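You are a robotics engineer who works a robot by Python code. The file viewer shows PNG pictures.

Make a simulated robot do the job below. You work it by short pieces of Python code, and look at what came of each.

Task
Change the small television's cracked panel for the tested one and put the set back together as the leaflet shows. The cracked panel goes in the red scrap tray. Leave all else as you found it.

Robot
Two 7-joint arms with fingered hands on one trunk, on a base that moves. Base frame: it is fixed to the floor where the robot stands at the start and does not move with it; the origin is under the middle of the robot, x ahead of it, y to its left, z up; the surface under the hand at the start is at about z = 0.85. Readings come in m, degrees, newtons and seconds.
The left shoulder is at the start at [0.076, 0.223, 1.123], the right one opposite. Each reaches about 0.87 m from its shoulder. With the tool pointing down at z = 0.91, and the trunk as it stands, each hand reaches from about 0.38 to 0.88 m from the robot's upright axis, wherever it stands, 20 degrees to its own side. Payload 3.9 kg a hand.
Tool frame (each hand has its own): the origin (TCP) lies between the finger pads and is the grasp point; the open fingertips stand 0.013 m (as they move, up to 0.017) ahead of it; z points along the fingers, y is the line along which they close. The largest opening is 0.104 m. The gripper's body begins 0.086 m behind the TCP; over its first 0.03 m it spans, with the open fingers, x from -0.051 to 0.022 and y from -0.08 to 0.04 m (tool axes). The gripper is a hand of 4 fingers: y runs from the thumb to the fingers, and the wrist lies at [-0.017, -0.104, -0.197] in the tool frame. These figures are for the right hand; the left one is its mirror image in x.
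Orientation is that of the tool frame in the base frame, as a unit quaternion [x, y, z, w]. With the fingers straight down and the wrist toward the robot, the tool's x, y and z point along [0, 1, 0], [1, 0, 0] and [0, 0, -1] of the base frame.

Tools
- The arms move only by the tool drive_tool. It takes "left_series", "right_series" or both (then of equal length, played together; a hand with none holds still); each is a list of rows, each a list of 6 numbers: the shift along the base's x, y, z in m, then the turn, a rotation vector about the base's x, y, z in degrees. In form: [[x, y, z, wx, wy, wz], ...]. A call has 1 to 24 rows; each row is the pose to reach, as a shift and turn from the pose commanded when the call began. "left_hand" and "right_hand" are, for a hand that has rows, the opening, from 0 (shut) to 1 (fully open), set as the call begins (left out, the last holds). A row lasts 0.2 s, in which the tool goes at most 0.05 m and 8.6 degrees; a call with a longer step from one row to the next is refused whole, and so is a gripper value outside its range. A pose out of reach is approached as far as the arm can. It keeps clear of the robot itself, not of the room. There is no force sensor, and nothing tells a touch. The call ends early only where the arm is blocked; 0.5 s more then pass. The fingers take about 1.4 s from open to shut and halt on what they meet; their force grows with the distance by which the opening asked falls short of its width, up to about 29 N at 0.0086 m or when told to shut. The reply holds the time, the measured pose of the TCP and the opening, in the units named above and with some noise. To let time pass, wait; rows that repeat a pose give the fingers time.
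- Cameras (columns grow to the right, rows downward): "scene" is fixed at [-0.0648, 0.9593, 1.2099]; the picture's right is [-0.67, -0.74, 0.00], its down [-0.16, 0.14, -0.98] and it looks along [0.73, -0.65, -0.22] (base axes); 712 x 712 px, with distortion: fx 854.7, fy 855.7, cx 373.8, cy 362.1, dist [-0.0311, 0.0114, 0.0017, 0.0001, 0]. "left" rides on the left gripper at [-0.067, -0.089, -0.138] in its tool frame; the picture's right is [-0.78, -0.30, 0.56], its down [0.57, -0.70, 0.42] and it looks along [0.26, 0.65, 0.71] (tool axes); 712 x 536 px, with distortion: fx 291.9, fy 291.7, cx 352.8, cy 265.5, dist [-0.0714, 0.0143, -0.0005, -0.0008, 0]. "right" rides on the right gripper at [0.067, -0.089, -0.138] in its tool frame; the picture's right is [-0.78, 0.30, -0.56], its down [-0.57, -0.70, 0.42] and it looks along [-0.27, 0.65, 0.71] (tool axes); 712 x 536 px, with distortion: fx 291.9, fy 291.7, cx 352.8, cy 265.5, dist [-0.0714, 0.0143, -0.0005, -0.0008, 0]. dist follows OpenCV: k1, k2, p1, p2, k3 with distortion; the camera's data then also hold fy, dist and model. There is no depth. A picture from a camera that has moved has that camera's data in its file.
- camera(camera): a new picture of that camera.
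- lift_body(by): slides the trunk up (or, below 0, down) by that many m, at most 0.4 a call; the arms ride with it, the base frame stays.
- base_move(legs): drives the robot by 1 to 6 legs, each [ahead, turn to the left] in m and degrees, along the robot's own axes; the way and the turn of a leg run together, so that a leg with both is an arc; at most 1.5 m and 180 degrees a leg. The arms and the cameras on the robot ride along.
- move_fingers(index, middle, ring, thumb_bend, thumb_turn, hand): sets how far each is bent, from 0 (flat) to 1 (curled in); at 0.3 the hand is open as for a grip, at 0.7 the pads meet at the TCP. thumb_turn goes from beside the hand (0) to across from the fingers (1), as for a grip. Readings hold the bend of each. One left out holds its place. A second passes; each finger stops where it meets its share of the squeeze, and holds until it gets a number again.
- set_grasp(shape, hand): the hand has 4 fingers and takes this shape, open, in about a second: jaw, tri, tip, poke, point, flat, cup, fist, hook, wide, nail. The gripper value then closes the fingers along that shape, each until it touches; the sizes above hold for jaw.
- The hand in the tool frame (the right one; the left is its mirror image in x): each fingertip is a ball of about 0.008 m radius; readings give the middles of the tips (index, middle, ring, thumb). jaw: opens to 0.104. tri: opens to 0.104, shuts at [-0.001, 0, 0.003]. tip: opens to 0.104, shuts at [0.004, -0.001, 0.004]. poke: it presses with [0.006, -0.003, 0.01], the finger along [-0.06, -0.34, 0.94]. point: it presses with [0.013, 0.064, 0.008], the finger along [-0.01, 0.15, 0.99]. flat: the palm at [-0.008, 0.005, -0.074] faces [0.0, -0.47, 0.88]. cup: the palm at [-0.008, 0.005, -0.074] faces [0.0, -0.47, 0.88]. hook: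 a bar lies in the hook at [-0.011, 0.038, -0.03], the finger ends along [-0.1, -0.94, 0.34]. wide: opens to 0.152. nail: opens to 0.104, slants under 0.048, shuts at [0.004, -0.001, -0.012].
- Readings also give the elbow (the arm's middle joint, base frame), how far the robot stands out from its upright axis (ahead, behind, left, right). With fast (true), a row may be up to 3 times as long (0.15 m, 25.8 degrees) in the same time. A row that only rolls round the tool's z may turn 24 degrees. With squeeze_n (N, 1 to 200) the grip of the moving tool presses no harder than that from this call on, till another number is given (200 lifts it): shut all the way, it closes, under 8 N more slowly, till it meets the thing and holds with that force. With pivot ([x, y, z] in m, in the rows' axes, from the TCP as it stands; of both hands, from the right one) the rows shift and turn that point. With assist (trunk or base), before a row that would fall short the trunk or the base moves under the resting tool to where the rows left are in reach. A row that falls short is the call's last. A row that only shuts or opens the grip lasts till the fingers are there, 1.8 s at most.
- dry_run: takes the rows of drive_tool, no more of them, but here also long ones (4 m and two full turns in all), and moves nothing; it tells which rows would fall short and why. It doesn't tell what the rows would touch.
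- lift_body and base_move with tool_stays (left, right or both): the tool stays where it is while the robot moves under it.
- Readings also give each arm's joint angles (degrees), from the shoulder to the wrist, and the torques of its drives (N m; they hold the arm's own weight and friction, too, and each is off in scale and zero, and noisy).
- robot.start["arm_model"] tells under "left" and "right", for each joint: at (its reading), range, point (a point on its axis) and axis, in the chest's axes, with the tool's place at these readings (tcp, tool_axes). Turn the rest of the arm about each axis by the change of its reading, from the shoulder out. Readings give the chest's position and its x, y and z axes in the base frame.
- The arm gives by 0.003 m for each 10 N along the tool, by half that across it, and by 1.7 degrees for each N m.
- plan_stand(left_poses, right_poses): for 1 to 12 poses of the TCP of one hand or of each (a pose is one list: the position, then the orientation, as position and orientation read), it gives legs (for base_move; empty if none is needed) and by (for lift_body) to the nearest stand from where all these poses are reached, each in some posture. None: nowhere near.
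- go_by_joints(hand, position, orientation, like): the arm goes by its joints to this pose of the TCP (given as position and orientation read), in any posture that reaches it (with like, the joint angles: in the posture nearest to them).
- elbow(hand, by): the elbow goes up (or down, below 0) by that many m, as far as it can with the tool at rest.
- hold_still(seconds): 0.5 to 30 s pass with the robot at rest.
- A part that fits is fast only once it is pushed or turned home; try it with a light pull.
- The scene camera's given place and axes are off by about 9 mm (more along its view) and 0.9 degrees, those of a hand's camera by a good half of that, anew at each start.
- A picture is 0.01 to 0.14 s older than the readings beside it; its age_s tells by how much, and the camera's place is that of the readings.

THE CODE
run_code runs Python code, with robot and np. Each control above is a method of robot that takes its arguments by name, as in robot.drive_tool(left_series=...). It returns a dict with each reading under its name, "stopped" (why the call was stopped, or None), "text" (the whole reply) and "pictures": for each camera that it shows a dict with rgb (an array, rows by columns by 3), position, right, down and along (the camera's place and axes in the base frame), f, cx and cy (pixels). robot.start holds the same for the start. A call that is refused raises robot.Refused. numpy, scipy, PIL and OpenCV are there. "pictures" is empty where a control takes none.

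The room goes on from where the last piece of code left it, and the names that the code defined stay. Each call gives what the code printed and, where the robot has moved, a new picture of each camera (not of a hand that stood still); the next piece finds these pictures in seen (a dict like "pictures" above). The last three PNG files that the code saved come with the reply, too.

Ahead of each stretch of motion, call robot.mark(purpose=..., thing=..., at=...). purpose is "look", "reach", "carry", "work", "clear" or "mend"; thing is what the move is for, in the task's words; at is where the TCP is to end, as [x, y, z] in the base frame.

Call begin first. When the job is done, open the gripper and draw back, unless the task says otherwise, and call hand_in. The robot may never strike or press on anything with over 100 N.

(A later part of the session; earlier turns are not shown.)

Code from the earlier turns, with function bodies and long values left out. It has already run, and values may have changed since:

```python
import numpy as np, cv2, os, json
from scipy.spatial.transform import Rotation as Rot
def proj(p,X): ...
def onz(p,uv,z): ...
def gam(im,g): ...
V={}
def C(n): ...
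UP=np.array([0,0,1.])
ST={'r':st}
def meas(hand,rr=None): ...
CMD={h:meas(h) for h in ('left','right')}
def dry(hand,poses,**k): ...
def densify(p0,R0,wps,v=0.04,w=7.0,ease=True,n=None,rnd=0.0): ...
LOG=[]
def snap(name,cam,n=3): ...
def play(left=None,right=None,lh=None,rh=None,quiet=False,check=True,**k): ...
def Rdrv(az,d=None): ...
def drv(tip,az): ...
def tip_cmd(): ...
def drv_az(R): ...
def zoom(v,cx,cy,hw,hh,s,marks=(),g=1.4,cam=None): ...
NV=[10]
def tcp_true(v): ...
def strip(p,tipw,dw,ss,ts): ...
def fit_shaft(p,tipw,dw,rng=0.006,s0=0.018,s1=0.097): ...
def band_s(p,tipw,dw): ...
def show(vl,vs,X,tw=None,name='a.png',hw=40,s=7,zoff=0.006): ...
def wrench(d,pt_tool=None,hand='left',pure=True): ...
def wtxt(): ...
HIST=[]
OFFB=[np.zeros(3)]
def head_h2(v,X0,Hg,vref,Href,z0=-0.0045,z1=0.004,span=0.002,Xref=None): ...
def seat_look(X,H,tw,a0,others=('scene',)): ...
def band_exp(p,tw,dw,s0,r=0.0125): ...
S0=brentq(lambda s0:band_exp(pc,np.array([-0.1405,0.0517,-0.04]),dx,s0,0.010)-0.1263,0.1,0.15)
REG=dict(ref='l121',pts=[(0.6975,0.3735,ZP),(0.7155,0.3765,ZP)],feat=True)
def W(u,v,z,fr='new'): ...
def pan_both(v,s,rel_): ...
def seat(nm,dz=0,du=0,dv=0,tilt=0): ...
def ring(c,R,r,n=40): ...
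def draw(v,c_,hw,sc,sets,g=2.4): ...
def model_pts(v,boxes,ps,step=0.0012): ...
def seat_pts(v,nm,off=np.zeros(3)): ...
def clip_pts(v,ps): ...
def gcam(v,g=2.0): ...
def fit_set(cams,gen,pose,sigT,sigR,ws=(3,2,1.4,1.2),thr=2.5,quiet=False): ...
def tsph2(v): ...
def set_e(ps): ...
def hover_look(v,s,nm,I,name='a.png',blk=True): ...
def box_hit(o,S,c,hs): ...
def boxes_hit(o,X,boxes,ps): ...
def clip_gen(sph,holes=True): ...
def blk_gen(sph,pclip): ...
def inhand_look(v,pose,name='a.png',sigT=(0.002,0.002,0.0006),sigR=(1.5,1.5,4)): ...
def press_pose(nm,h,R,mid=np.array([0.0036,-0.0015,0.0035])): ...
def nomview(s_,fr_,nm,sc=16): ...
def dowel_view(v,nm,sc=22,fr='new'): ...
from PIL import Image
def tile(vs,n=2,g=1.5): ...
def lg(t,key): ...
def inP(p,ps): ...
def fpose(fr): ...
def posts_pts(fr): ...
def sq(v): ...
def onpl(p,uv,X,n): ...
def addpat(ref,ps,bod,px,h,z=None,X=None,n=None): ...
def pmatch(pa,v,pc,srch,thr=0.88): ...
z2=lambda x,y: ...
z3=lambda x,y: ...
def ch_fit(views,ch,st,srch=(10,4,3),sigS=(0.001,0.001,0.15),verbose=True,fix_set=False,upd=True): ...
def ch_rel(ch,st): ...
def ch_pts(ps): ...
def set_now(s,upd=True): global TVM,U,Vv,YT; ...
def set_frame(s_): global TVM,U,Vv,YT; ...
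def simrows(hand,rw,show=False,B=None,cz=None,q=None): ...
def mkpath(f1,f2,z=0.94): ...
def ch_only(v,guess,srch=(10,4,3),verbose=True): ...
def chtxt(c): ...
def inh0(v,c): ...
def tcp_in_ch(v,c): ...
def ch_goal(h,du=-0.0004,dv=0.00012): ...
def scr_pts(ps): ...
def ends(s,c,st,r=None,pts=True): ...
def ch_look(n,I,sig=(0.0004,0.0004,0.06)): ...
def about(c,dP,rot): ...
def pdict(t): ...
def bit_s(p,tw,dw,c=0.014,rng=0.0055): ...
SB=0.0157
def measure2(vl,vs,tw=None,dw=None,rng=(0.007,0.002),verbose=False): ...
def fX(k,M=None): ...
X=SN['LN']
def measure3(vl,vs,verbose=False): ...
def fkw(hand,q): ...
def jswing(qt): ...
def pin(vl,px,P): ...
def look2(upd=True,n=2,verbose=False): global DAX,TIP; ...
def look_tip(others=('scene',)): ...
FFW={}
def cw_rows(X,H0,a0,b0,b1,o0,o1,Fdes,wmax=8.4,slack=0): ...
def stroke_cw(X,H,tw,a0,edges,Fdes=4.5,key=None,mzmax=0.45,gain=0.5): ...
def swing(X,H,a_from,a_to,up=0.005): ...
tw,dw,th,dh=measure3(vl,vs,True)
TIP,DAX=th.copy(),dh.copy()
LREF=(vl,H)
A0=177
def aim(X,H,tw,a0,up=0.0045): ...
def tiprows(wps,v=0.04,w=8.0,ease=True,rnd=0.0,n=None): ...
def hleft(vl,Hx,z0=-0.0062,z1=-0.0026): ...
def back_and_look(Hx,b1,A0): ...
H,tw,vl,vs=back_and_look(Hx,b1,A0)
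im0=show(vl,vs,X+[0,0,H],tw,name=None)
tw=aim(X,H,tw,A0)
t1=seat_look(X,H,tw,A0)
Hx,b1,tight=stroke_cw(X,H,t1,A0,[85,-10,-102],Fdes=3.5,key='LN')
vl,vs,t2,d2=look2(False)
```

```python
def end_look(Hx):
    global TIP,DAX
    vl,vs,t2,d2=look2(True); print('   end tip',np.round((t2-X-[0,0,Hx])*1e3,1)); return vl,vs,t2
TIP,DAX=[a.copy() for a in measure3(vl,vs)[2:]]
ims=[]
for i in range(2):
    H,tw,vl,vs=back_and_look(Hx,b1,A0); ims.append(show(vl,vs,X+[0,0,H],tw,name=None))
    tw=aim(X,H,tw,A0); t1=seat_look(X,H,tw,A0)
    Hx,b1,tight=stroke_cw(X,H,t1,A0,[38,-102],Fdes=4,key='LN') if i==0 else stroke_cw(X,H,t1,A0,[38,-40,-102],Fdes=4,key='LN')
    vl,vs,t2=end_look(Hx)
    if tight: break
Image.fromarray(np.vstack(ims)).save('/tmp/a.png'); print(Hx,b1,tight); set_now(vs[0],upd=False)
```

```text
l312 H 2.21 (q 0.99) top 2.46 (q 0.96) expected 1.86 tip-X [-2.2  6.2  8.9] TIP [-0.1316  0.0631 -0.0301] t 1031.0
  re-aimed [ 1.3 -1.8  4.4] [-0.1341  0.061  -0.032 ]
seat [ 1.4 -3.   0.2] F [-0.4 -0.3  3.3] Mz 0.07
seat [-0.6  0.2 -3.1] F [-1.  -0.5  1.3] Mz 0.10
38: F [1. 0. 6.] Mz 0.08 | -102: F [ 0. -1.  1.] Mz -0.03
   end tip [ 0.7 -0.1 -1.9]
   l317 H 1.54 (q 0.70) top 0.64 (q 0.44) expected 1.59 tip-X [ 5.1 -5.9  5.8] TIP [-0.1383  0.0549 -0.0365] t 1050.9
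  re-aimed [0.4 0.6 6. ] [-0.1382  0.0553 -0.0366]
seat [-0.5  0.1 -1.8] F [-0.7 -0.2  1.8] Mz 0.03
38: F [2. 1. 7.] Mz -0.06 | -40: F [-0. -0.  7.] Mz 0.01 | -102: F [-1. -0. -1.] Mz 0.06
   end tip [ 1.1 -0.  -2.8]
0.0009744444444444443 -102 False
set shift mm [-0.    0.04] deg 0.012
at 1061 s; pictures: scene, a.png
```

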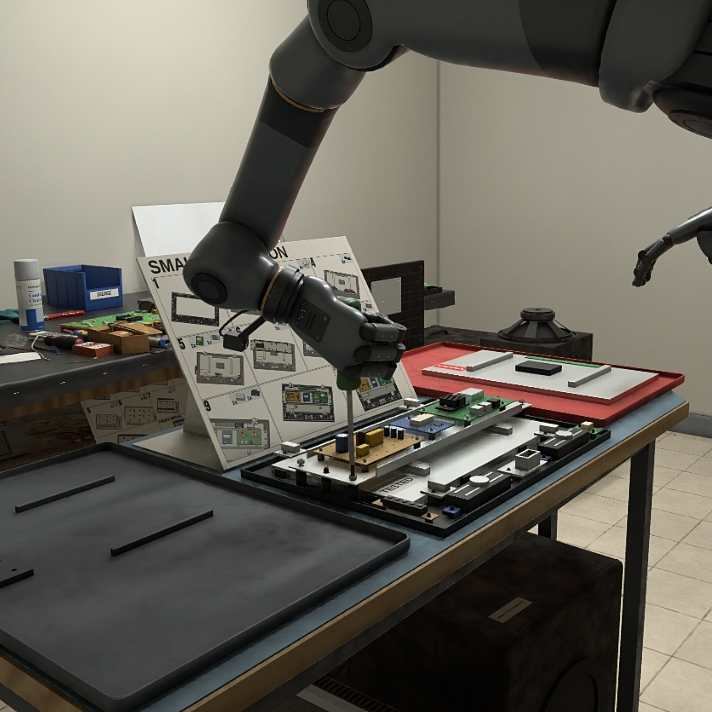

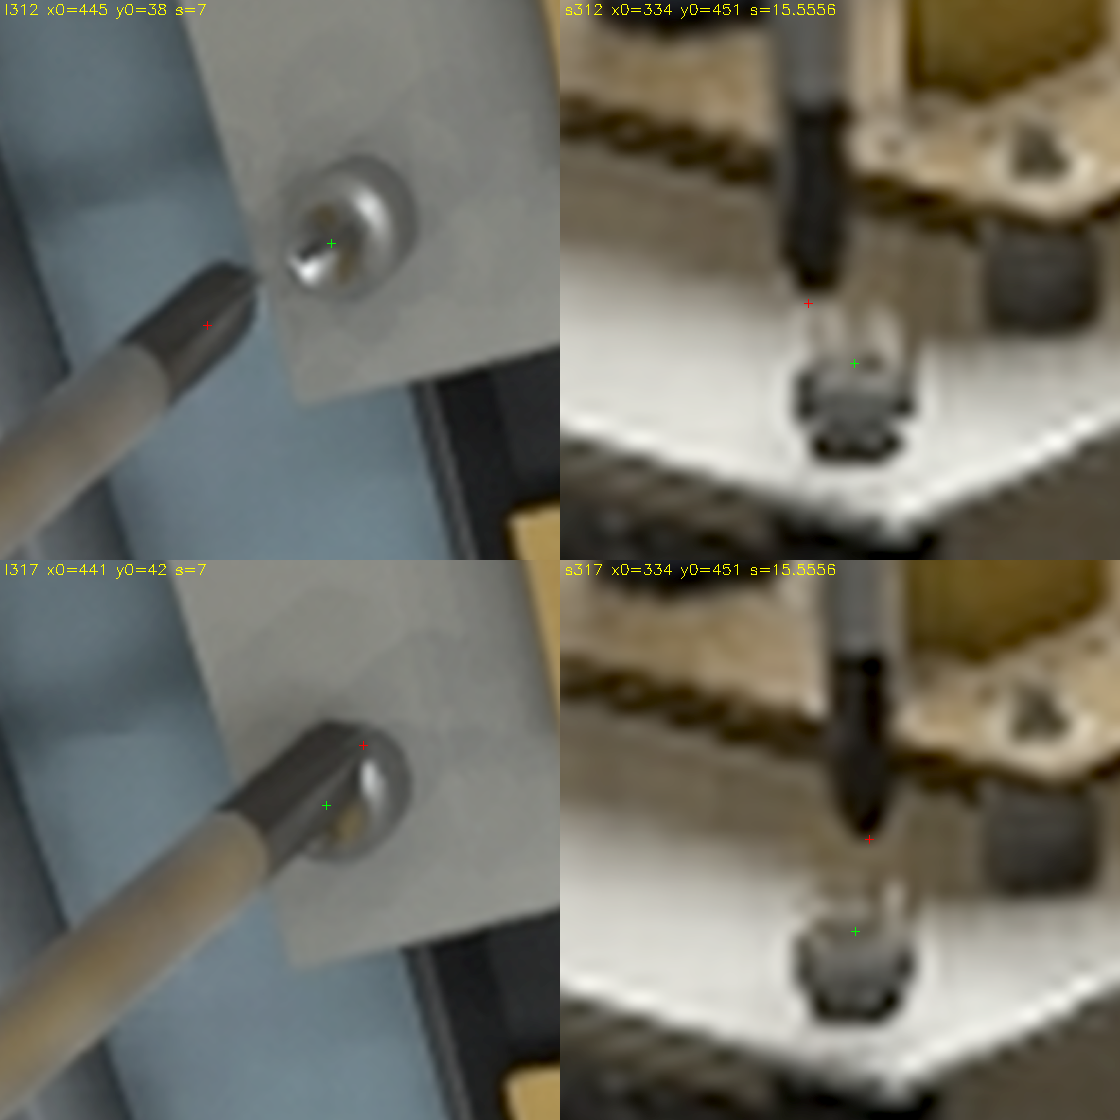

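```python
def measure2(vl,vs,tw=None,dw=None,rng=(0.008,0.003),verbose=False):
    pt,Rt=tcp_true(vl); d0=Rt@DAX; b0=pt+Rt@(TIP-DAX*0.14)
    if tw is None: tw,dw=pt+Rt@TIP,d0
    cams=[C(v) for v in [vl]+list(vs)]; rgs=list(rng)+[0.0015,0.0012]
    for it,rg in enumerate(rgs):
        A=[];b=[];Q=[];Qb=[]
        def add(n,c,s,sig): f=s/0.1; A.append(np.r_[n*(1-f),n*f]/sig); b.append(c/sig)
        for j,p in enumerate(cams):
            nn,c,q,(a_,b_,R_)=fit_shaft(p,tw,dw,rg if it else 0.009); Q.append(float(q))
            for s in(0.018,0.097): add(nn,c,s,0.0002 if j==0 else 0.0003)
            Pa,Pb=[(lambda P:P-nn*(nn@P-c))(tw-dw*s) for s in(0.0,0.1)]; dj=(Pa-Pb)/np.linalg.norm(Pa-Pb)     # the axis as this view sees it
            for s_true,r,meas_,sig in [(SB,0.003,lambda: bit_s(p,Pa,dj,band_exp(p,Pa,dj,SB,0.003),[0.010 if j==0 else 0.005,0.007 if j==0 else 0.004,0.004,0.003][it]),0.0003 if j==0 else 0.00025)]+([(S0,0.0125,lambda:(band_s(p,Pa,dj),1),0.0012)] if j==0 else []):
                s_,qb=meas_(); Qb.append(round(float(qb),2))
                if qb<0.18: continue
                P=Pa-dj*s_; ry=P-p['position']; lat=np.cross(dj,ry); n=np.cross(ry,lat); n/=np.linalg.norm(n); tow=-(ry-dj*(ry@dj)); tow/=np.linalg.norm(tow)
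                add(n,n@p['position']-n@tow*r,s_true,sig)
        A.append(np.r_[dw,-dw]/1e-5); b.append(0.1/1e-5)
        for e in np.eye(3):
            add(e,e@b0,0.14,0.002); A.append(np.r_[e,-e]/0.1/0.06); b.append(e@d0/0.06)
        A=np.array(A); x=np.linalg.lstsq(A,np.array(b),rcond=None)[0]; rs=A@x-np.array(b); tw=x[:3]; dw=(x[:3]-x[3:])/np.linalg.norm(x[:3]-x[3:])
    if verbose: print(vl,'Q',np.round(Q,1),Qb,'res',np.round(rs[:-7],1),'sd',np.round(np.sqrt(np.diag(np.linalg.inv(A.T@A)))[:3]*1e3,2))
    return tw,dw,Rt.T@(tw-pt),Rt.T@dw,Q,float(np.abs(rs[:-7]).max())
sv=(TIP.copy(),DAX.copy()); ims=[]
for k in range(305,NV[0]+1):
    vl,vs='l%d'%k,['s%d'%k]; az=drv_az(V[vl]['tcp'][1])
    TIP,DAX=np.array([-0.134,0.060,-0.033]),np.array([-0.86,0.44,0.25])/np.linalg.norm([-0.86,0.44,0.25])
    tw,dw,th,dh,Q,rm=measure2(vl,vs,verbose=False); s=''
    if abs(az)>150: s='H %.2f q %.2f'%(hleft(vl,0.002)[0]*1e3,hleft(vl,0.002)[2]); ims.append(zoom(vl,*proj(C(vl),X+[0,0,0.005]),30,30,5,[(proj(C(vl),tw),(255,0,0)),(proj(C(vl),X+[0,0,0.002]),(0,255,0))]))
    print(k,round(az),np.round((tw-X)*1e3,1),np.round(th*1e3,1),'res %.1f'%rm,s)
TIP,DAX=sv
while len(ims)%6: ims.append(ims[0]*0)
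Image.fromarray(np.vstack([np.hstack(ims[i:i+6]) for i in range(0,len(ims),6)])).save('/tmp/a.png')
```

```text
305 180 [-6.5 11.   8. ] [-132.5   62.9  -34.8] res 2.2 H 3.10 q 1.00
306 177 [-0.5  0.5  7.1] [-132.1   62.4  -35.1] res 3.0 H 2.70 q 0.99
307 177 [-0.6  0.3  0.1] [-132.6   64.7  -33.2] res 1.5 H 3.20 q 0.97
308 -100 [ 0.2 -0.4 -0.8] [-133.3   62.1  -30.9] res 1.0 
309 177 [-2.9 -0.1  4.1] [-134.6   59.8  -32.4] res 0.8 H 2.45 q 0.98
310 178 [-0.1 -0.   0.8] [-134.3   60.4  -32.3] res 1.3 H 2.85 q 0.98
311 -102 [ 0.2 -0.5 -1.2] [-135.5   58.7  -31.2] res 0.7 
312 177 [0.3 3.1 7.8] [-134.5   61.2  -32.3] res 2.5 H 2.20 q 0.99
313 177 [ 1.7 -2.2  4.4] [-134.4   60.7  -32.3] res 1.6 H 2.20 q 0.98
314 177 [ 1.4 -2.8  2.4] [-134.8   59.7  -33. ] res 1.1 H 2.30 q 0.98
315 177 [-0.5  0.2 -0.9] [-135.1   59.3  -31.8] res 0.7 H 2.30 q 0.98
316 -102 [ 0.5 -0.2 -0.3] [-134.1   60.3  -30.2] res 0.9 
317 177 [ 5.2 -6.1  5.8] [-138.4   54.8  -36.5] res 1.0 H 1.55 q 0.70
318 178 [0.7 0.2 6.1] [-138.4   55.   -36.9] res 1.7 H 2.05 q 0.99
319 178 [-0.4 -0.1 -0.2] [-138.3   53.3  -37.5] res 1.8 H 2.15 q 0.98
320 -101 [ 0.6 -0.1 -1.6] [-138.8   54.   -35.5] res 1.5
at 1061 s; pictures: a.png
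```

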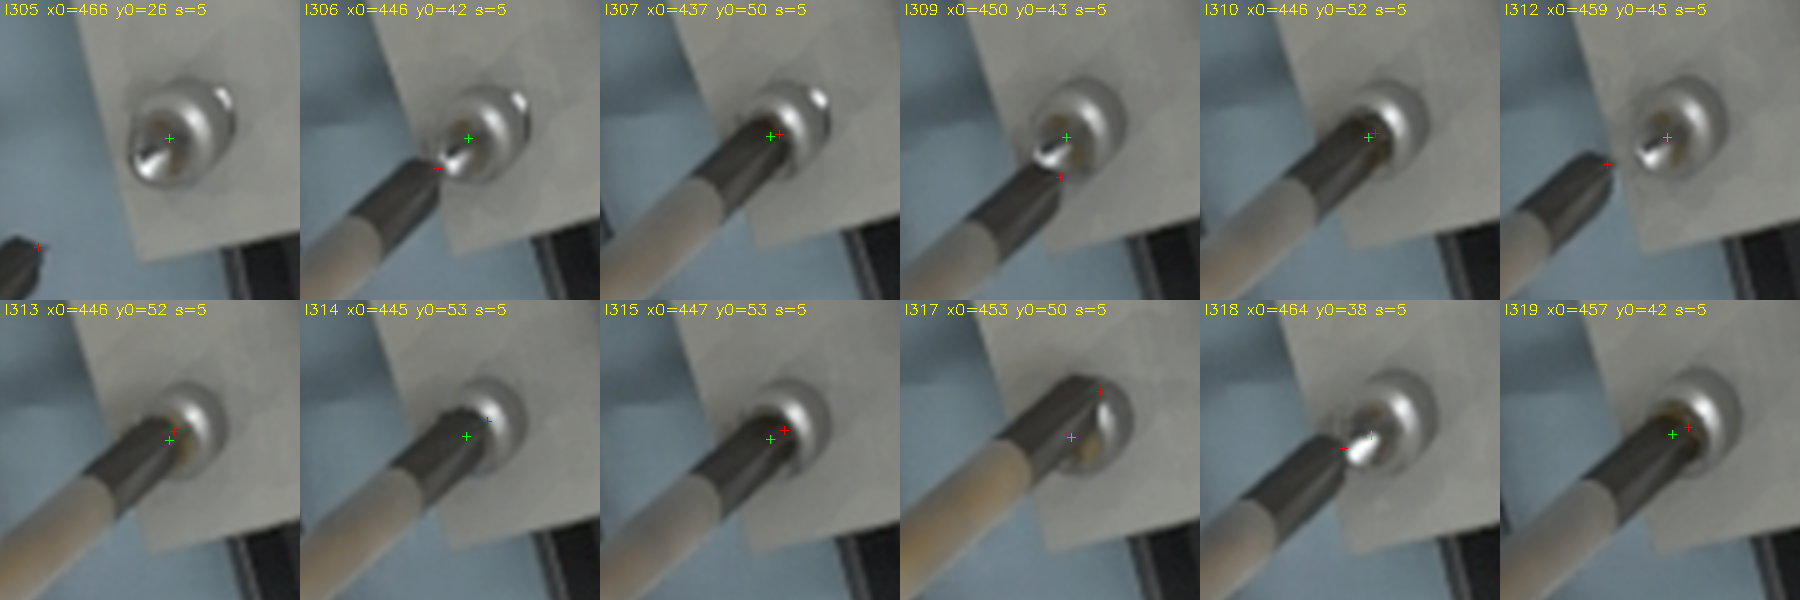

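```python
def elevc(v,X0,w=0.007,z0=-0.009,z1=0.007,res=0.00006):
    p=C(v); h=X0-p['position']; h[2]=0; h/=np.linalg.norm(h); n=np.cross(h,UP)
    ts=np.arange(-w,w+res/2,res); zs=np.arange(z1,z0-res/2,-res); G=X0+n*ts[None,:,None]+UP*zs[:,None,None]; uv=proj(p,G).astype(np.float32)
    im=gam(np.clip(cv2.remap(p['f32'].astype(np.float32),uv[...,0],uv[...,1],cv2.INTER_CUBIC),0,255),1.4).copy()
    for z in np.arange(-8,7,1):
        y=int((z1-z*1e-3)/res); cv2.line(im,(0,y),(22 if z==0 else 8,y),(255,0,0),1); cv2.line(im,(im.shape[1]-(22 if z==0 else 8),y),(im.shape[1],y),(255,0,0),1)
    cv2.putText(im,v,(24,14),0,0.5,(255,255,0),1); return im
Xo=W(-.04,.196,.8845,'old2')
r1=[elevc('s0',Xo)]+[elevc(v,X) for v in ('s301','s305','s309','s312','s317','s318','s320')]
r2=[elevc('s0',Xo)]+[elevc(v,X) for v in ('s303','s304','s308','s311','s315','s316','s319')]
r3=[elevc('l305',X)]+[elevc(v,X) for v in ('l306','l309','l312','l318','l304','l311','l320')]
Image.fromarray(np.vstack([np.hstack(r) for r in (r1,r2,r3)])).save('/tmp/a.png')
```

```text
at 1061 s; pictures: a.png
```

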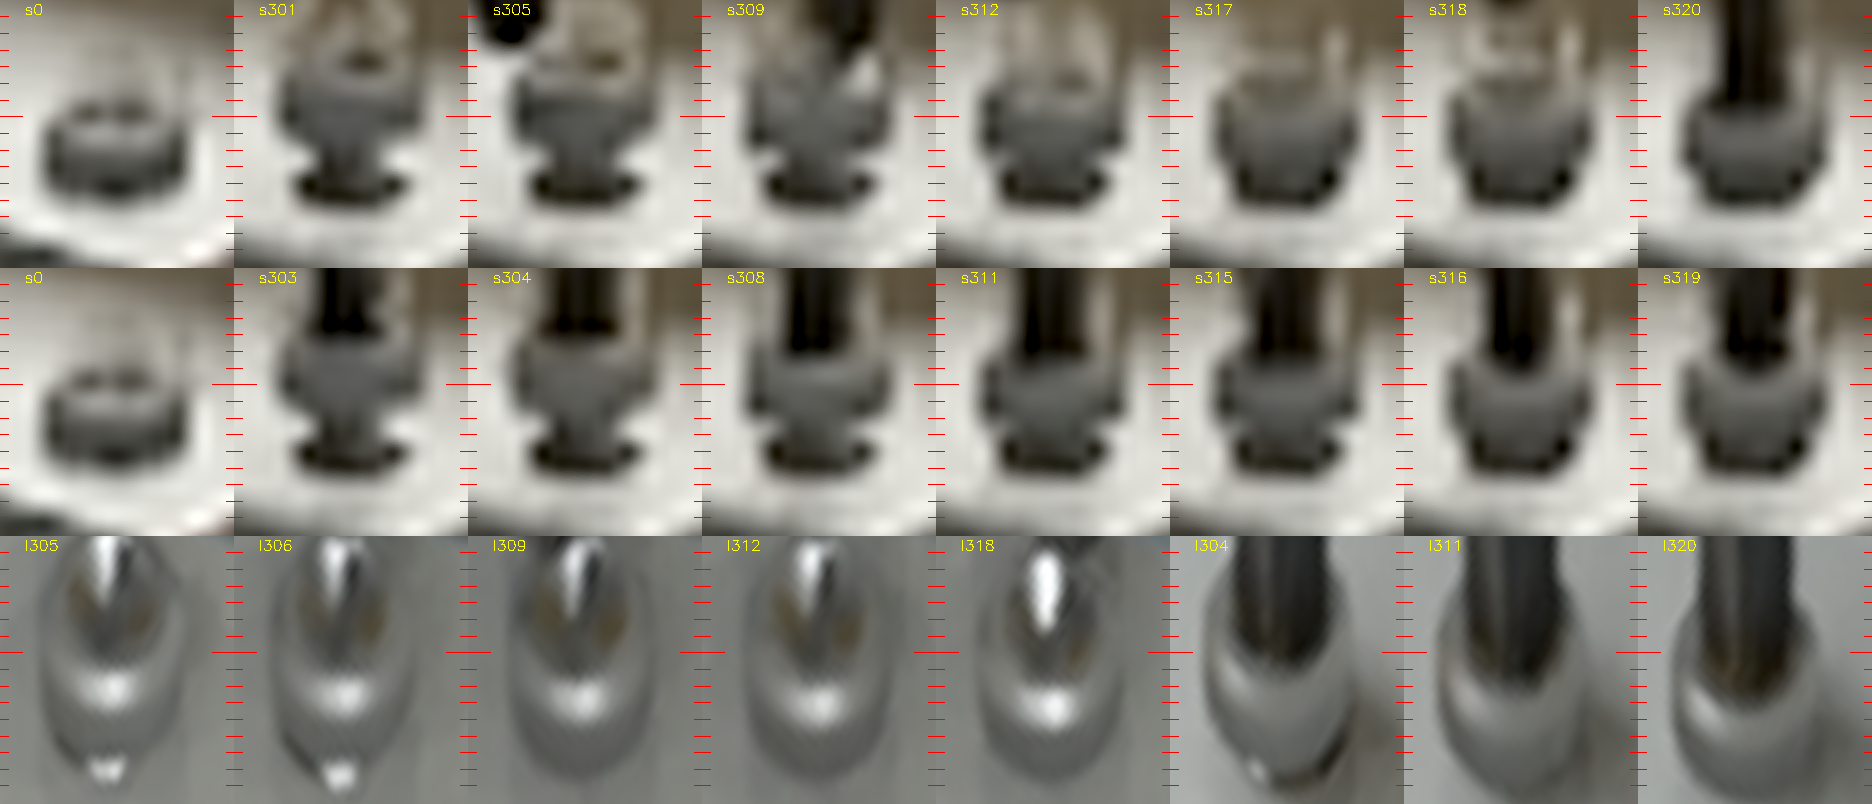

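```python
def back_and_look(Hx,b1,A0):
    swing(X,Hx,b1,A0,up=0.0055); vl,vs,tw,dw=look2(); OFFB[0]=(tip_cmd()-tw)*[1,1,0]*0.7
    print('  ',vl,'tip-head',np.round((tw-X-[0,0,Hx])*1e3,1),'TIP',np.round(TIP,4),'t',ST['r']['time_s'])
    return Hx,tw,vl,vs
TIP,DAX=[a.copy() for a in measure3('l320',['s320'])[2:]]
print({k:np.round(v*1e3,1) for k,v in FFW['LN'].items()})
Hx=0.00068
H,tw,vl,vs=back_and_look(Hx,b1,A0); tw=aim(X,H,tw,A0); t1=seat_look(X,H,tw,A0)
Hx,b1,tight=stroke_cw(X,H,t1,A0,[95,17]+list(range(0,-103,-17)),Fdes=5,key='LN',mzmax=0.35)
vl,vs,t2=end_look(Hx); print(Hx,b1,tight); set_now(vs[0],upd=False)
Image.fromarray(np.hstack([elevc('s0',Xo),elevc('s320',X),elevc(vs[0],X),elevc('l320',X),elevc(vl,X)])).save('/tmp/a.png')
```

```text
{-20: array([ 3.2, -2.1,  0.4]), -100: array([ 1. , -1.3,  1.9]), 85: array([ 1.9, -0. ,  2.9]), -10: array([ 3.2, -1.6,  2. ]), -102: array([ 1. , -2. ,  0.1]), 38: array([1. , 0.1, 1. ]), -40: array([ 3.2, -2.1,  1.2])}
   l321 tip-head [0.3 5.2 6.1] TIP [-0.1371  0.0571 -0.0358] t 1069.5
  re-aimed [0.8 0.6 5.2] [-0.1373  0.0568 -0.0359]
seat [-0.2 -0.3 -2. ] F [-0.2  0.1  1.3] Mz 0.02
95: F [1. 1. 2.] Mz -0.02 | 17: F [1. 0. 4.] Mz -0.01 | 0: F [0. 0. 4.] Mz -0.02 | -17: F [ 2. -1.  6.] Mz 0.04 | -34: F [ 1. -1.  8.] Mz 0.02 | -51: F [ 1. -1.  5.] Mz 0.09 | -68: F [ 1. -1.  6.] Mz 0.16 | -85: F [-0. -1.  4.] Mz 0.10 | -102: F [-0. -1.  5.] Mz 0.16
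   end tip [ 0.5 -0.3 -2.5]
6.000000000000005e-05 -102 False
set shift mm [0.   0.02] deg 0.013
at 1083 s; pictures: scene, a.png
```

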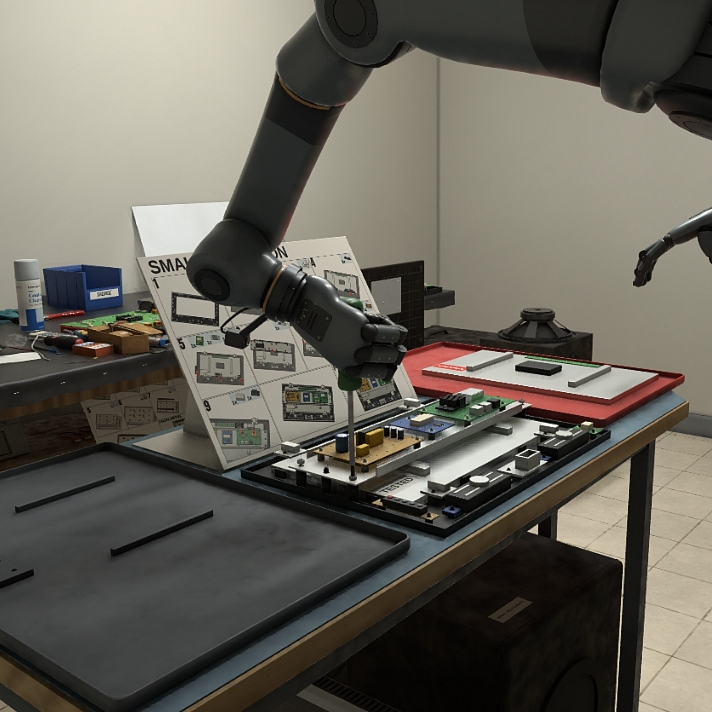

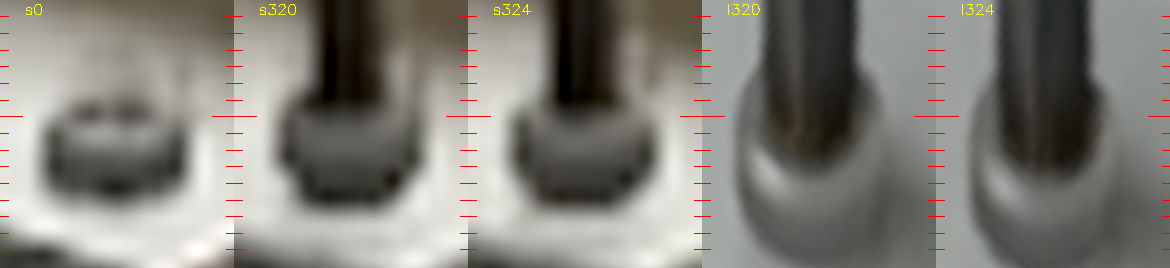

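```python
Hx=0.0004
H,tw,vl,vs=back_and_look(Hx,b1,90); tw=aim(X,H,tw,90); t1=seat_look(X,H,tw,90)
Hx,b1,tight=stroke_cw(X,H,t1,90,[56,31]+list(range(14,-89,-17))+[-102],Fdes=6,key='LN',mzmax=0.35)
vl,vs,t2=end_look(Hx); print(Hx,b1,tight); set_now(vs[0],upd=False)
Image.fromarray(np.hstack([elevc('s0',Xo),elevc('s324',X),elevc(vs[0],X),elevc('l324',X),elevc(vl,X)])).save('/tmp/a.png')
```

```text
l325 tip-head [-1.2 -2.9  5.1] TIP [-0.1374  0.0559 -0.0342] t 1089.6
seat [ 0.9 -0.2 -2.3] F [0.3 1.  1.8] Mz -0.01
56: F [1. 1. 7.] Mz -0.01 | 31: F [2. 0. 5.] Mz -0.09 | 14: F [ 2. -1.  3.] Mz 0.01 | -3: F [ 2. -0.  7.] Mz 0.15 | -20: F [0. 0. 9.] Mz -0.03 | -37: F [ 1. -2.  4.] Mz 0.10 | -54: F [ 1. -1.  8.] Mz 0.05 | -71: F [ 0. -2.  6.] Mz 0.13 | -88: F [ 0. -2.  9.] Mz 0.05 | -102: F [-0. -0.  2.] Mz 0.10
   end tip [ 0.7 -0.5 -2.9]
-2.66666666666667e-05 -102 False
set shift mm [-0.02  0.01] deg 0.018
at 1101 s; pictures: scene, a.png
```

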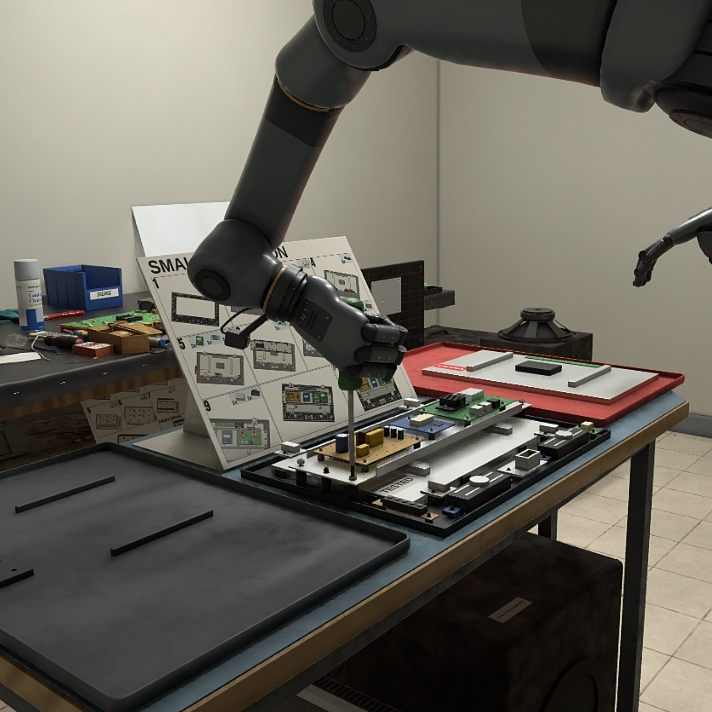

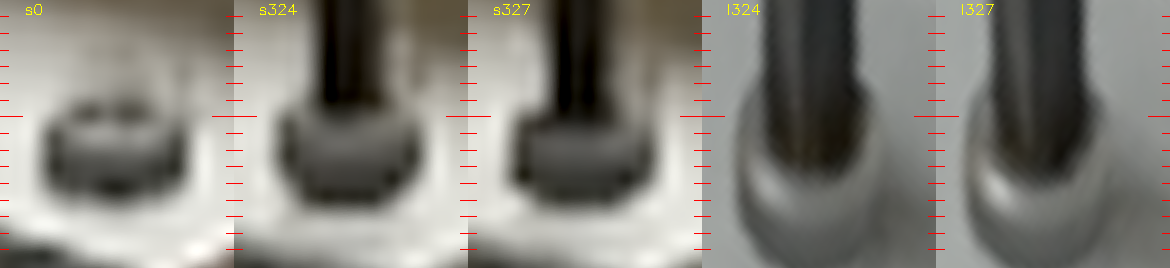

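```python
def bitstrip(k,res=0.00008):
    global TIP,DAX
    vl='l%d'%k; tw,dw,th,dh,Q,rm=measure2(vl,['s%d'%k]); im,_=strip(C(vl),tw,dw,np.arange(-0.006,0.020,res),np.arange(-0.0052,0.0052,res)); im=gam(np.clip(im,0,255),2.3)[::-1].copy(); cv2.putText(im,'%d %d'%(k,drv_az(V[vl]['tcp'][1])),(4,14),0,0.5,(255,255,0),1); return im
ims=[bitstrip(k) for k in range(301,328)]+[np.zeros_like(bitstrip(327))]
Image.fromarray(np.vstack([np.hstack(ims[:14]),np.hstack(ims[14:])])).save('/tmp/a.png')
for i in range(len(LOG)-26,len(LOG)):
    d=pdict(LOG[i]); R=Rot.from_quat(d['left_orientation']).as_matrix(); Fw,Mz,e=wrench(d); print(d['time_s'],round(drv_az(R)),np.round(Fw,1),'%.2f'%Mz,round(e,1),d['left_joint torques'][4:],d['left_bend'])
```

```text
1065.3 31 [-0.2 -0.   0.3] 0.05 1.0 [-0.68, -0.53, 0.05] [0.98, 0.99, 1.0, 1.0, 0.99]
1069.5 177 [-0.2  0.2 -0.1] -0.03 1.8 [-0.58, -0.92, 0.1] [0.98, 0.99, 1.0, 1.0, 0.99]
1070.2 177 [ 0.  -0.4  0.5] 0.07 1.0 [-0.67, -0.97, 0.09] [0.98, 0.99, 1.0, 1.0, 0.99]
1071.1 177 [-0.2  0.1  1.3] 0.02 2.0 [-0.57, -0.72, 0.08] [0.98, 0.99, 1.0, 1.0, 0.99]
1073.5 95 [0.5 0.5 2.1] -0.02 2.0 [-0.6, -0.52, 0.07] [0.98, 0.99, 1.0, 1.0, 0.99]
1075.9 17 [1.3 0.2 4.3] -0.00 1.0 [-0.06, 0.08, 0.18] [0.98, 0.99, 1.0, 1.0, 0.99]
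1076.9 1 [0.1 0.1 4.1] -0.02 1.5 [0.42, -0.38, 0.1] [0.98, 0.99, 1.0, 1.0, 0.99]
1077.9 -16 [ 1.9 -1.4  5.8] 0.04 2.1 [0.04, 0.1, 0.17] [0.98, 0.99, 1.0, 1.0, 1.0]
1079.0 -34 [ 1.4 -1.3  7.6] 0.03 2.2 [-0.22, 0.13, 0.2] [0.98, 0.99, 1.0, 1.0, 0.99]
1080.0 -51 [ 0.8 -1.1  4.9] 0.09 1.9 [-0.08, -0.24, 0.15] [0.98, 0.99, 1.0, 1.0, 1.0]
1081.0 -67 [ 0.6 -1.1  5.6] 0.16 1.3 [-0.27, -0.28, 0.13] [0.98, 0.99, 1.0, 1.0, 1.0]
1082.0 -84 [-0.1 -1.3  4.3] 0.10 0.9 [-0.32, -0.25, 0.13] [0.98, 0.99, 1.0, 1.0, 1.0]
1083.0 -101 [-0.  -1.3  5.3] 0.16 1.1 [-0.57, -0.27, 0.15] [0.98, 0.99, 1.0, 1.0, 1.0]
1086.3 -9 [ 1.  -0.5 -1.4] 0.16 1.1 [0.58, -0.92, 0.07] [0.98, 0.99, 1.0, 1.0, 1.0]
1089.6 90 [ 0.2 -0.2 -0.4] -0.05 1.7 [-1.14, -0.9, 0.06] [0.98, 1.0, 1.0, 1.0, 1.0]
1090.5 90 [0.3 1.  1.8] -0.01 1.6 [-0.99, -0.33, 0.14] [0.98, 1.0, 1.0, 1.0, 1.0]
1091.9 56 [0.9 1.5 7. ] -0.02 0.8 [-0.28, 0.38, 0.22] [0.98, 0.99, 1.0, 1.0, 1.0]
1092.9 32 [2.2 0.3 4.9] -0.10 1.2 [0.0, 0.23, 0.19] [0.98, 0.99, 1.0, 1.0, 1.0]
1094.1 15 [ 1.6 -1.1  2.6] 0.00 0.7 [-0.02, -0.17, 0.01] [0.98, 0.99, 1.0, 1.0, 1.0]
1095.2 -2 [ 1.6 -0.1  6.9] 0.14 1.2 [0.33, 0.16, 0.13] [0.98, 0.99, 1.0, 1.0, 1.0]
1096.3 -20 [0.2 0.4 9.1] -0.03 1.7 [0.12, 0.16, 0.11] [0.98, 0.99, 1.0, 1.0, 1.0]
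1097.3 -36 [ 1.4 -1.8  4.2] 0.09 1.7 [-0.06, -0.18, 0.16] [0.98, 0.99, 1.0, 1.0, 1.0]
1098.3 -54 [ 0.8 -1.4  8.1] 0.05 1.2 [-0.43, 0.08, 0.15] [0.98, 0.99, 1.0, 1.0, 1.0]
1099.3 -70 [ 0.4 -1.6  6.3] 0.13 1.4 [-0.46, -0.14, 0.14] [0.98, 0.99, 1.0, 1.0, 1.0]
1100.2 -87 [ 0.1 -2.   9.4] 0.04 2.2 [-0.88, 0.27, 0.22] [0.98, 0.99, 1.0, 1.0, 1.0]
1101.1 -101 [-0.4 -0.3  2. ] 0.10 2.3 [-0.04, -0.54, 0.02] [0.98, 0.99, 1.0, 1.0, 1.0]
at 1101 s; pictures: a.png
```

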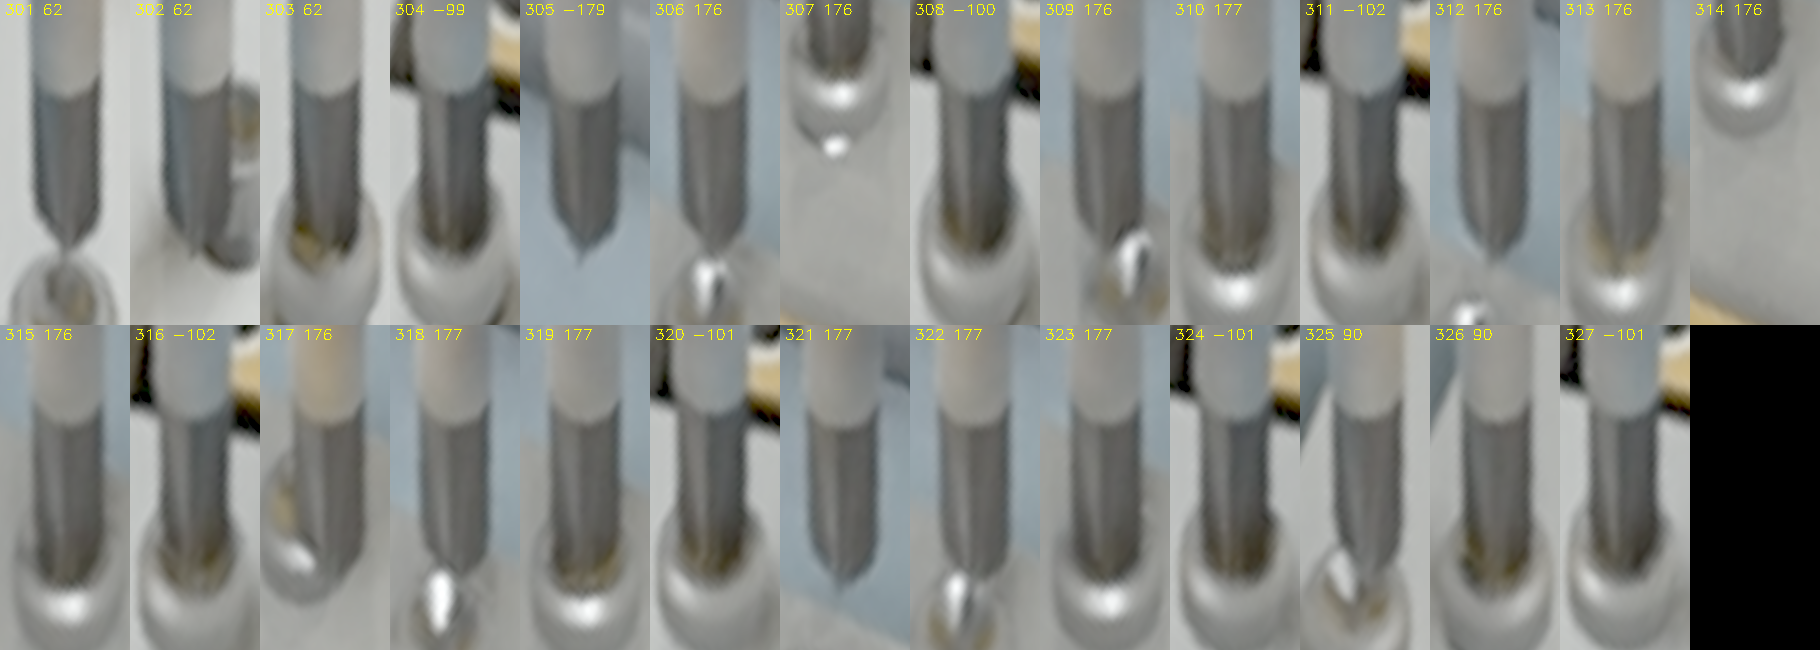

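```python
Hx=0.0001
H,tw,vl,vs=back_and_look(Hx,b1,90); tw=aim(X,H,tw,90); t1=seat_look(X,H,tw,90)
Hx,b1,tight=stroke_cw(X,H,t1,90,[65]+list(range(48,-89,-17))+[-102],Fdes=6,key='LN',mzmax=0.35,gain=0.3)
vl,vs,t2=end_look(0); print(Hx,b1,tight); set_now(vs[0],upd=False)
Image.fromarray(np.hstack([elevc('s0',Xo),elevc('s327',X),elevc(vs[0],X),elevc('l327',X),elevc(vl,X)])).save('/tmp/a.png')
```

```text
l328 tip-head [0.3 1.1 5.1] TIP [-0.1366  0.0562 -0.0334] t 1107.5
seat [ 0.8 -0.5 -2. ] F [0.3 0.4 2.8] Mz 0.02
65: F [1. 2. 9.] Mz -0.03 | 48: F [1. 1. 6.] Mz 0.06 | 31: F [1. 1. 5.] Mz -0.00 | 14: F [1. 0. 5.] Mz -0.03 | -3: F [ 2. -1.  8.] Mz 0.13 | -20: F [ 2. -2.  5.] Mz 0.04 | -37: F [ 2. -3.  4.] Mz 0.07 | -54: F [ 1. -3.  6.] Mz 0.08 | -71: F [ 1. -3.  8.] Mz 0.10 | -88: F [-1. -2.  8.] Mz 0.13 | -102: F [-1. -2.  8.] Mz 0.20
   end tip [ 0.5 -0.5 -3.1]
-0.00032666666666666673 -102 False
set shift mm [-0.02  0.02] deg 0.017
at 1120 s; pictures: scene, a.png
```

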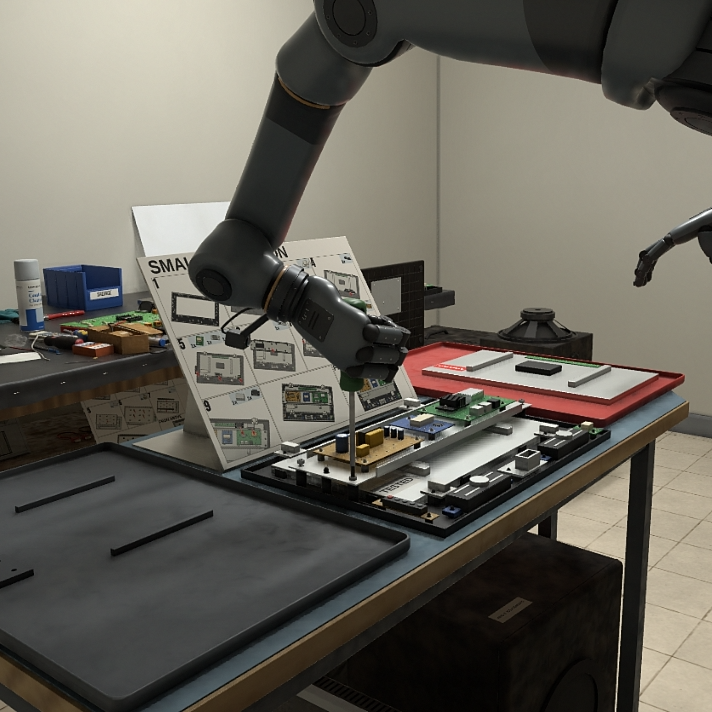

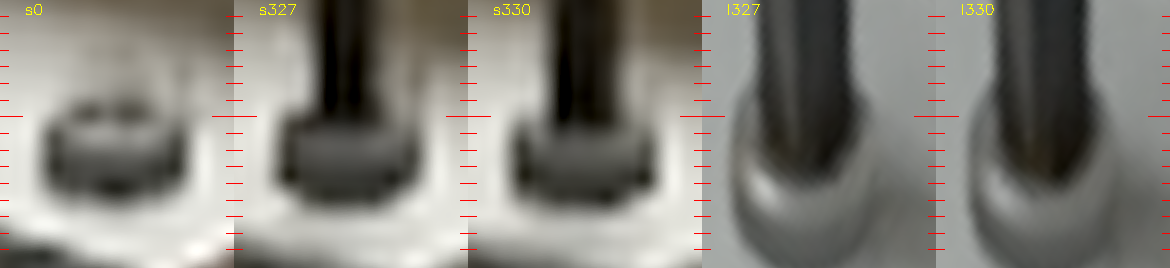

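```python
o=tip_cmd()-X; rw=[drv(X+o,-109)]; print(dry('left',rw)[:100])
play(rw,quiet=True); print(wtxt(),np.round(np.degrees(Rot.from_matrix(meas('left')[1]@CMD['left'][1].T).as_rotvec()),2)); b1=-109
snap('s331','scene',8); NV[0]=331
Image.fromarray(np.hstack([elevc('s0',Xo),elevc('s331',X),elevc('s0',W(0,.196,.8845,'old2')),elevc('s331',W(0,.196,.8845)),elevc('s0',W(0.04,.196,.8845,'old2')),elevc('s331',W(0.04,.196,.8845))])).save('/tmp/a.png')
for i in range(len(LOG)-12,len(LOG)):
    d=pdict(LOG[i]); R=Rot.from_quat(d['left_orientation']).as_matrix(); Fw,Mz,e=wrench(d); print(d['time_s'],round(drv_az(R),1),np.round(Fw,1),'%.2f'%Mz,round(e,1))
```

```text
every row is in reach
left fingertips at the last pose, as now bent (base frame): [[0.618, 0.359, 1.
F [-1.2 -2.2  7.3] Mz 0.24 [0.7  0.49 2.23]
1109.6 65.1 [0.8 1.7 9. ] -0.01 1.6
1110.6 48.2 [1.2 1.1 6.2] 0.07 1.3
1111.6 31.1 [1.2 0.5 5.3] 0.00 0.8
1112.5 14.1 [1.2 0.2 5.5] -0.02 1.0
1113.6 -2.8 [ 1.9 -0.7  8.4] 0.15 1.8
1114.7 -19.6 [ 2.1 -1.7  5. ] 0.05 1.8
1115.7 -36.5 [ 1.8 -2.8  4.2] 0.08 1.9
1116.7 -53.5 [ 1.1 -2.7  5.6] 0.09 1.6
1117.8 -70.6 [ 0.8 -3.   7.7] 0.11 1.2
1118.7 -87.6 [-0.9 -2.2  7.6] 0.14 1.8
1119.6 -101.3 [-1.  -2.5  7.8] 0.21 1.3
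1120.2 -106.8 [-1.2 -2.2  7.3] 0.24 1.9
at 1120 s; pictures: scene, left, a.png
```

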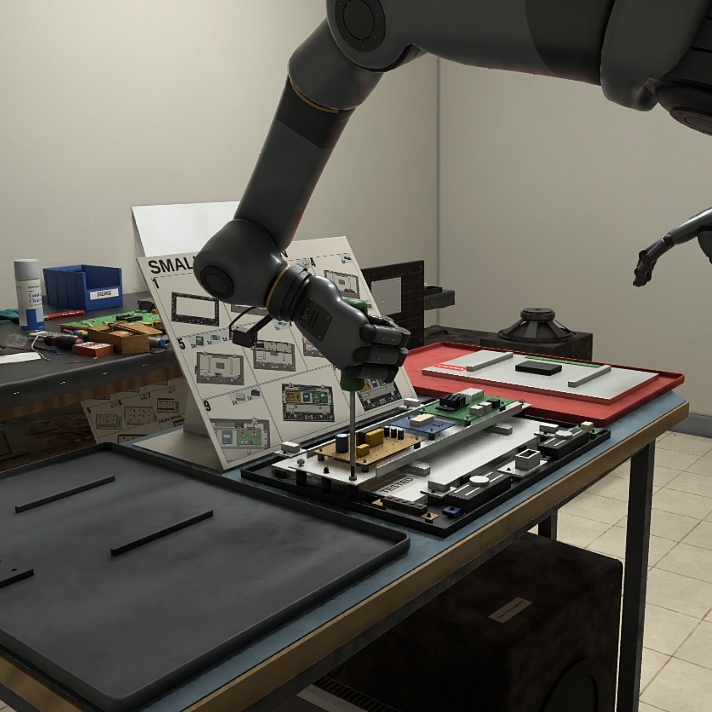

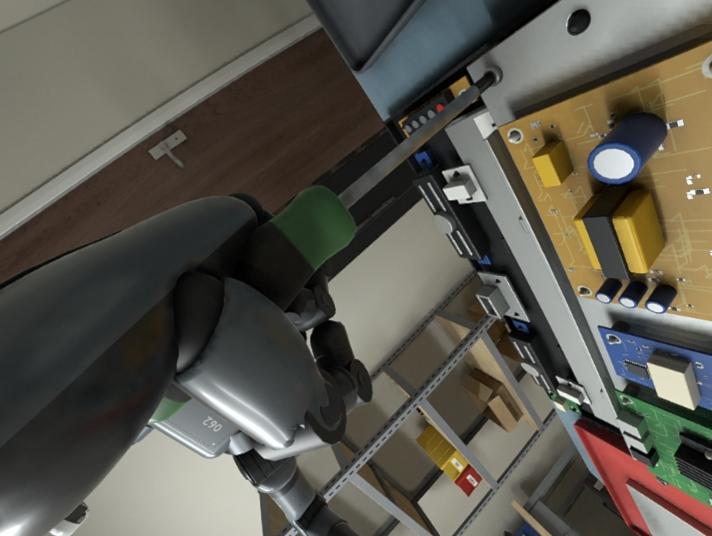

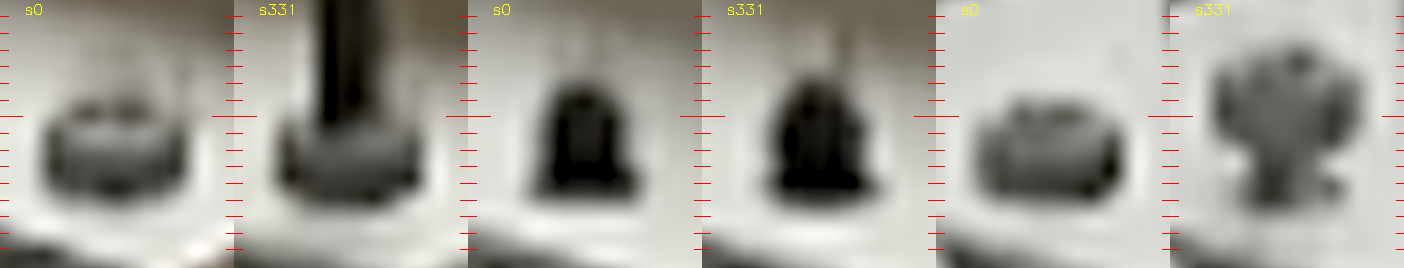

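```python
H,tw,vl,vs=back_and_look(0.0,-107,85); tw=aim(X,H,tw,85); t1=seat_look(X,H,tw,85)
Hx,b1,tight=stroke_cw(X,H,t1,85,[68,51,34,17,0,-17,-34],Fdes=6,key='LN',mzmax=0.4,gain=0.3)
snap('s%d'%(NV[0]+1),'scene',6); snap('l%d'%(NV[0]+1),'left',2); NV[0]+=1; print(Hx,b1,tight); set_now('s%d'%NV[0],upd=False)
Image.fromarray(np.hstack([elevc('s0',Xo),elevc('s331',X),elevc('s%d'%NV[0],X)])).save('/tmp/a.png')
```

```text
l332 tip-head [ 7.1 -1.9  6.3] TIP [-0.1358  0.0573 -0.0322] t 1126.3
  re-aimed [-0.4  0.1  4.1] [-0.1356  0.0568 -0.0327]
seat [ 0.8 -0.1 -2.2] F [ 0.  -0.1  0.3] Mz 0.02
68: F [ 2.  3. 11.] Mz 0.13 | 51: F [4. 1. 8.] Mz 0.25 | 34: F [4. 1. 9.] Mz 0.29 | 17: F [ 3. -1.  6.] Mz 0.40 | 0: F [ 2. -2.  6.] Mz 0.40 | -17: F [-0.  0.  9.] Mz 0.49
-0.00022666666666666668 -17 True
set shift mm [-0.04  0.02] deg 0.016
at 1134 s; pictures: scene, left, a.png
```

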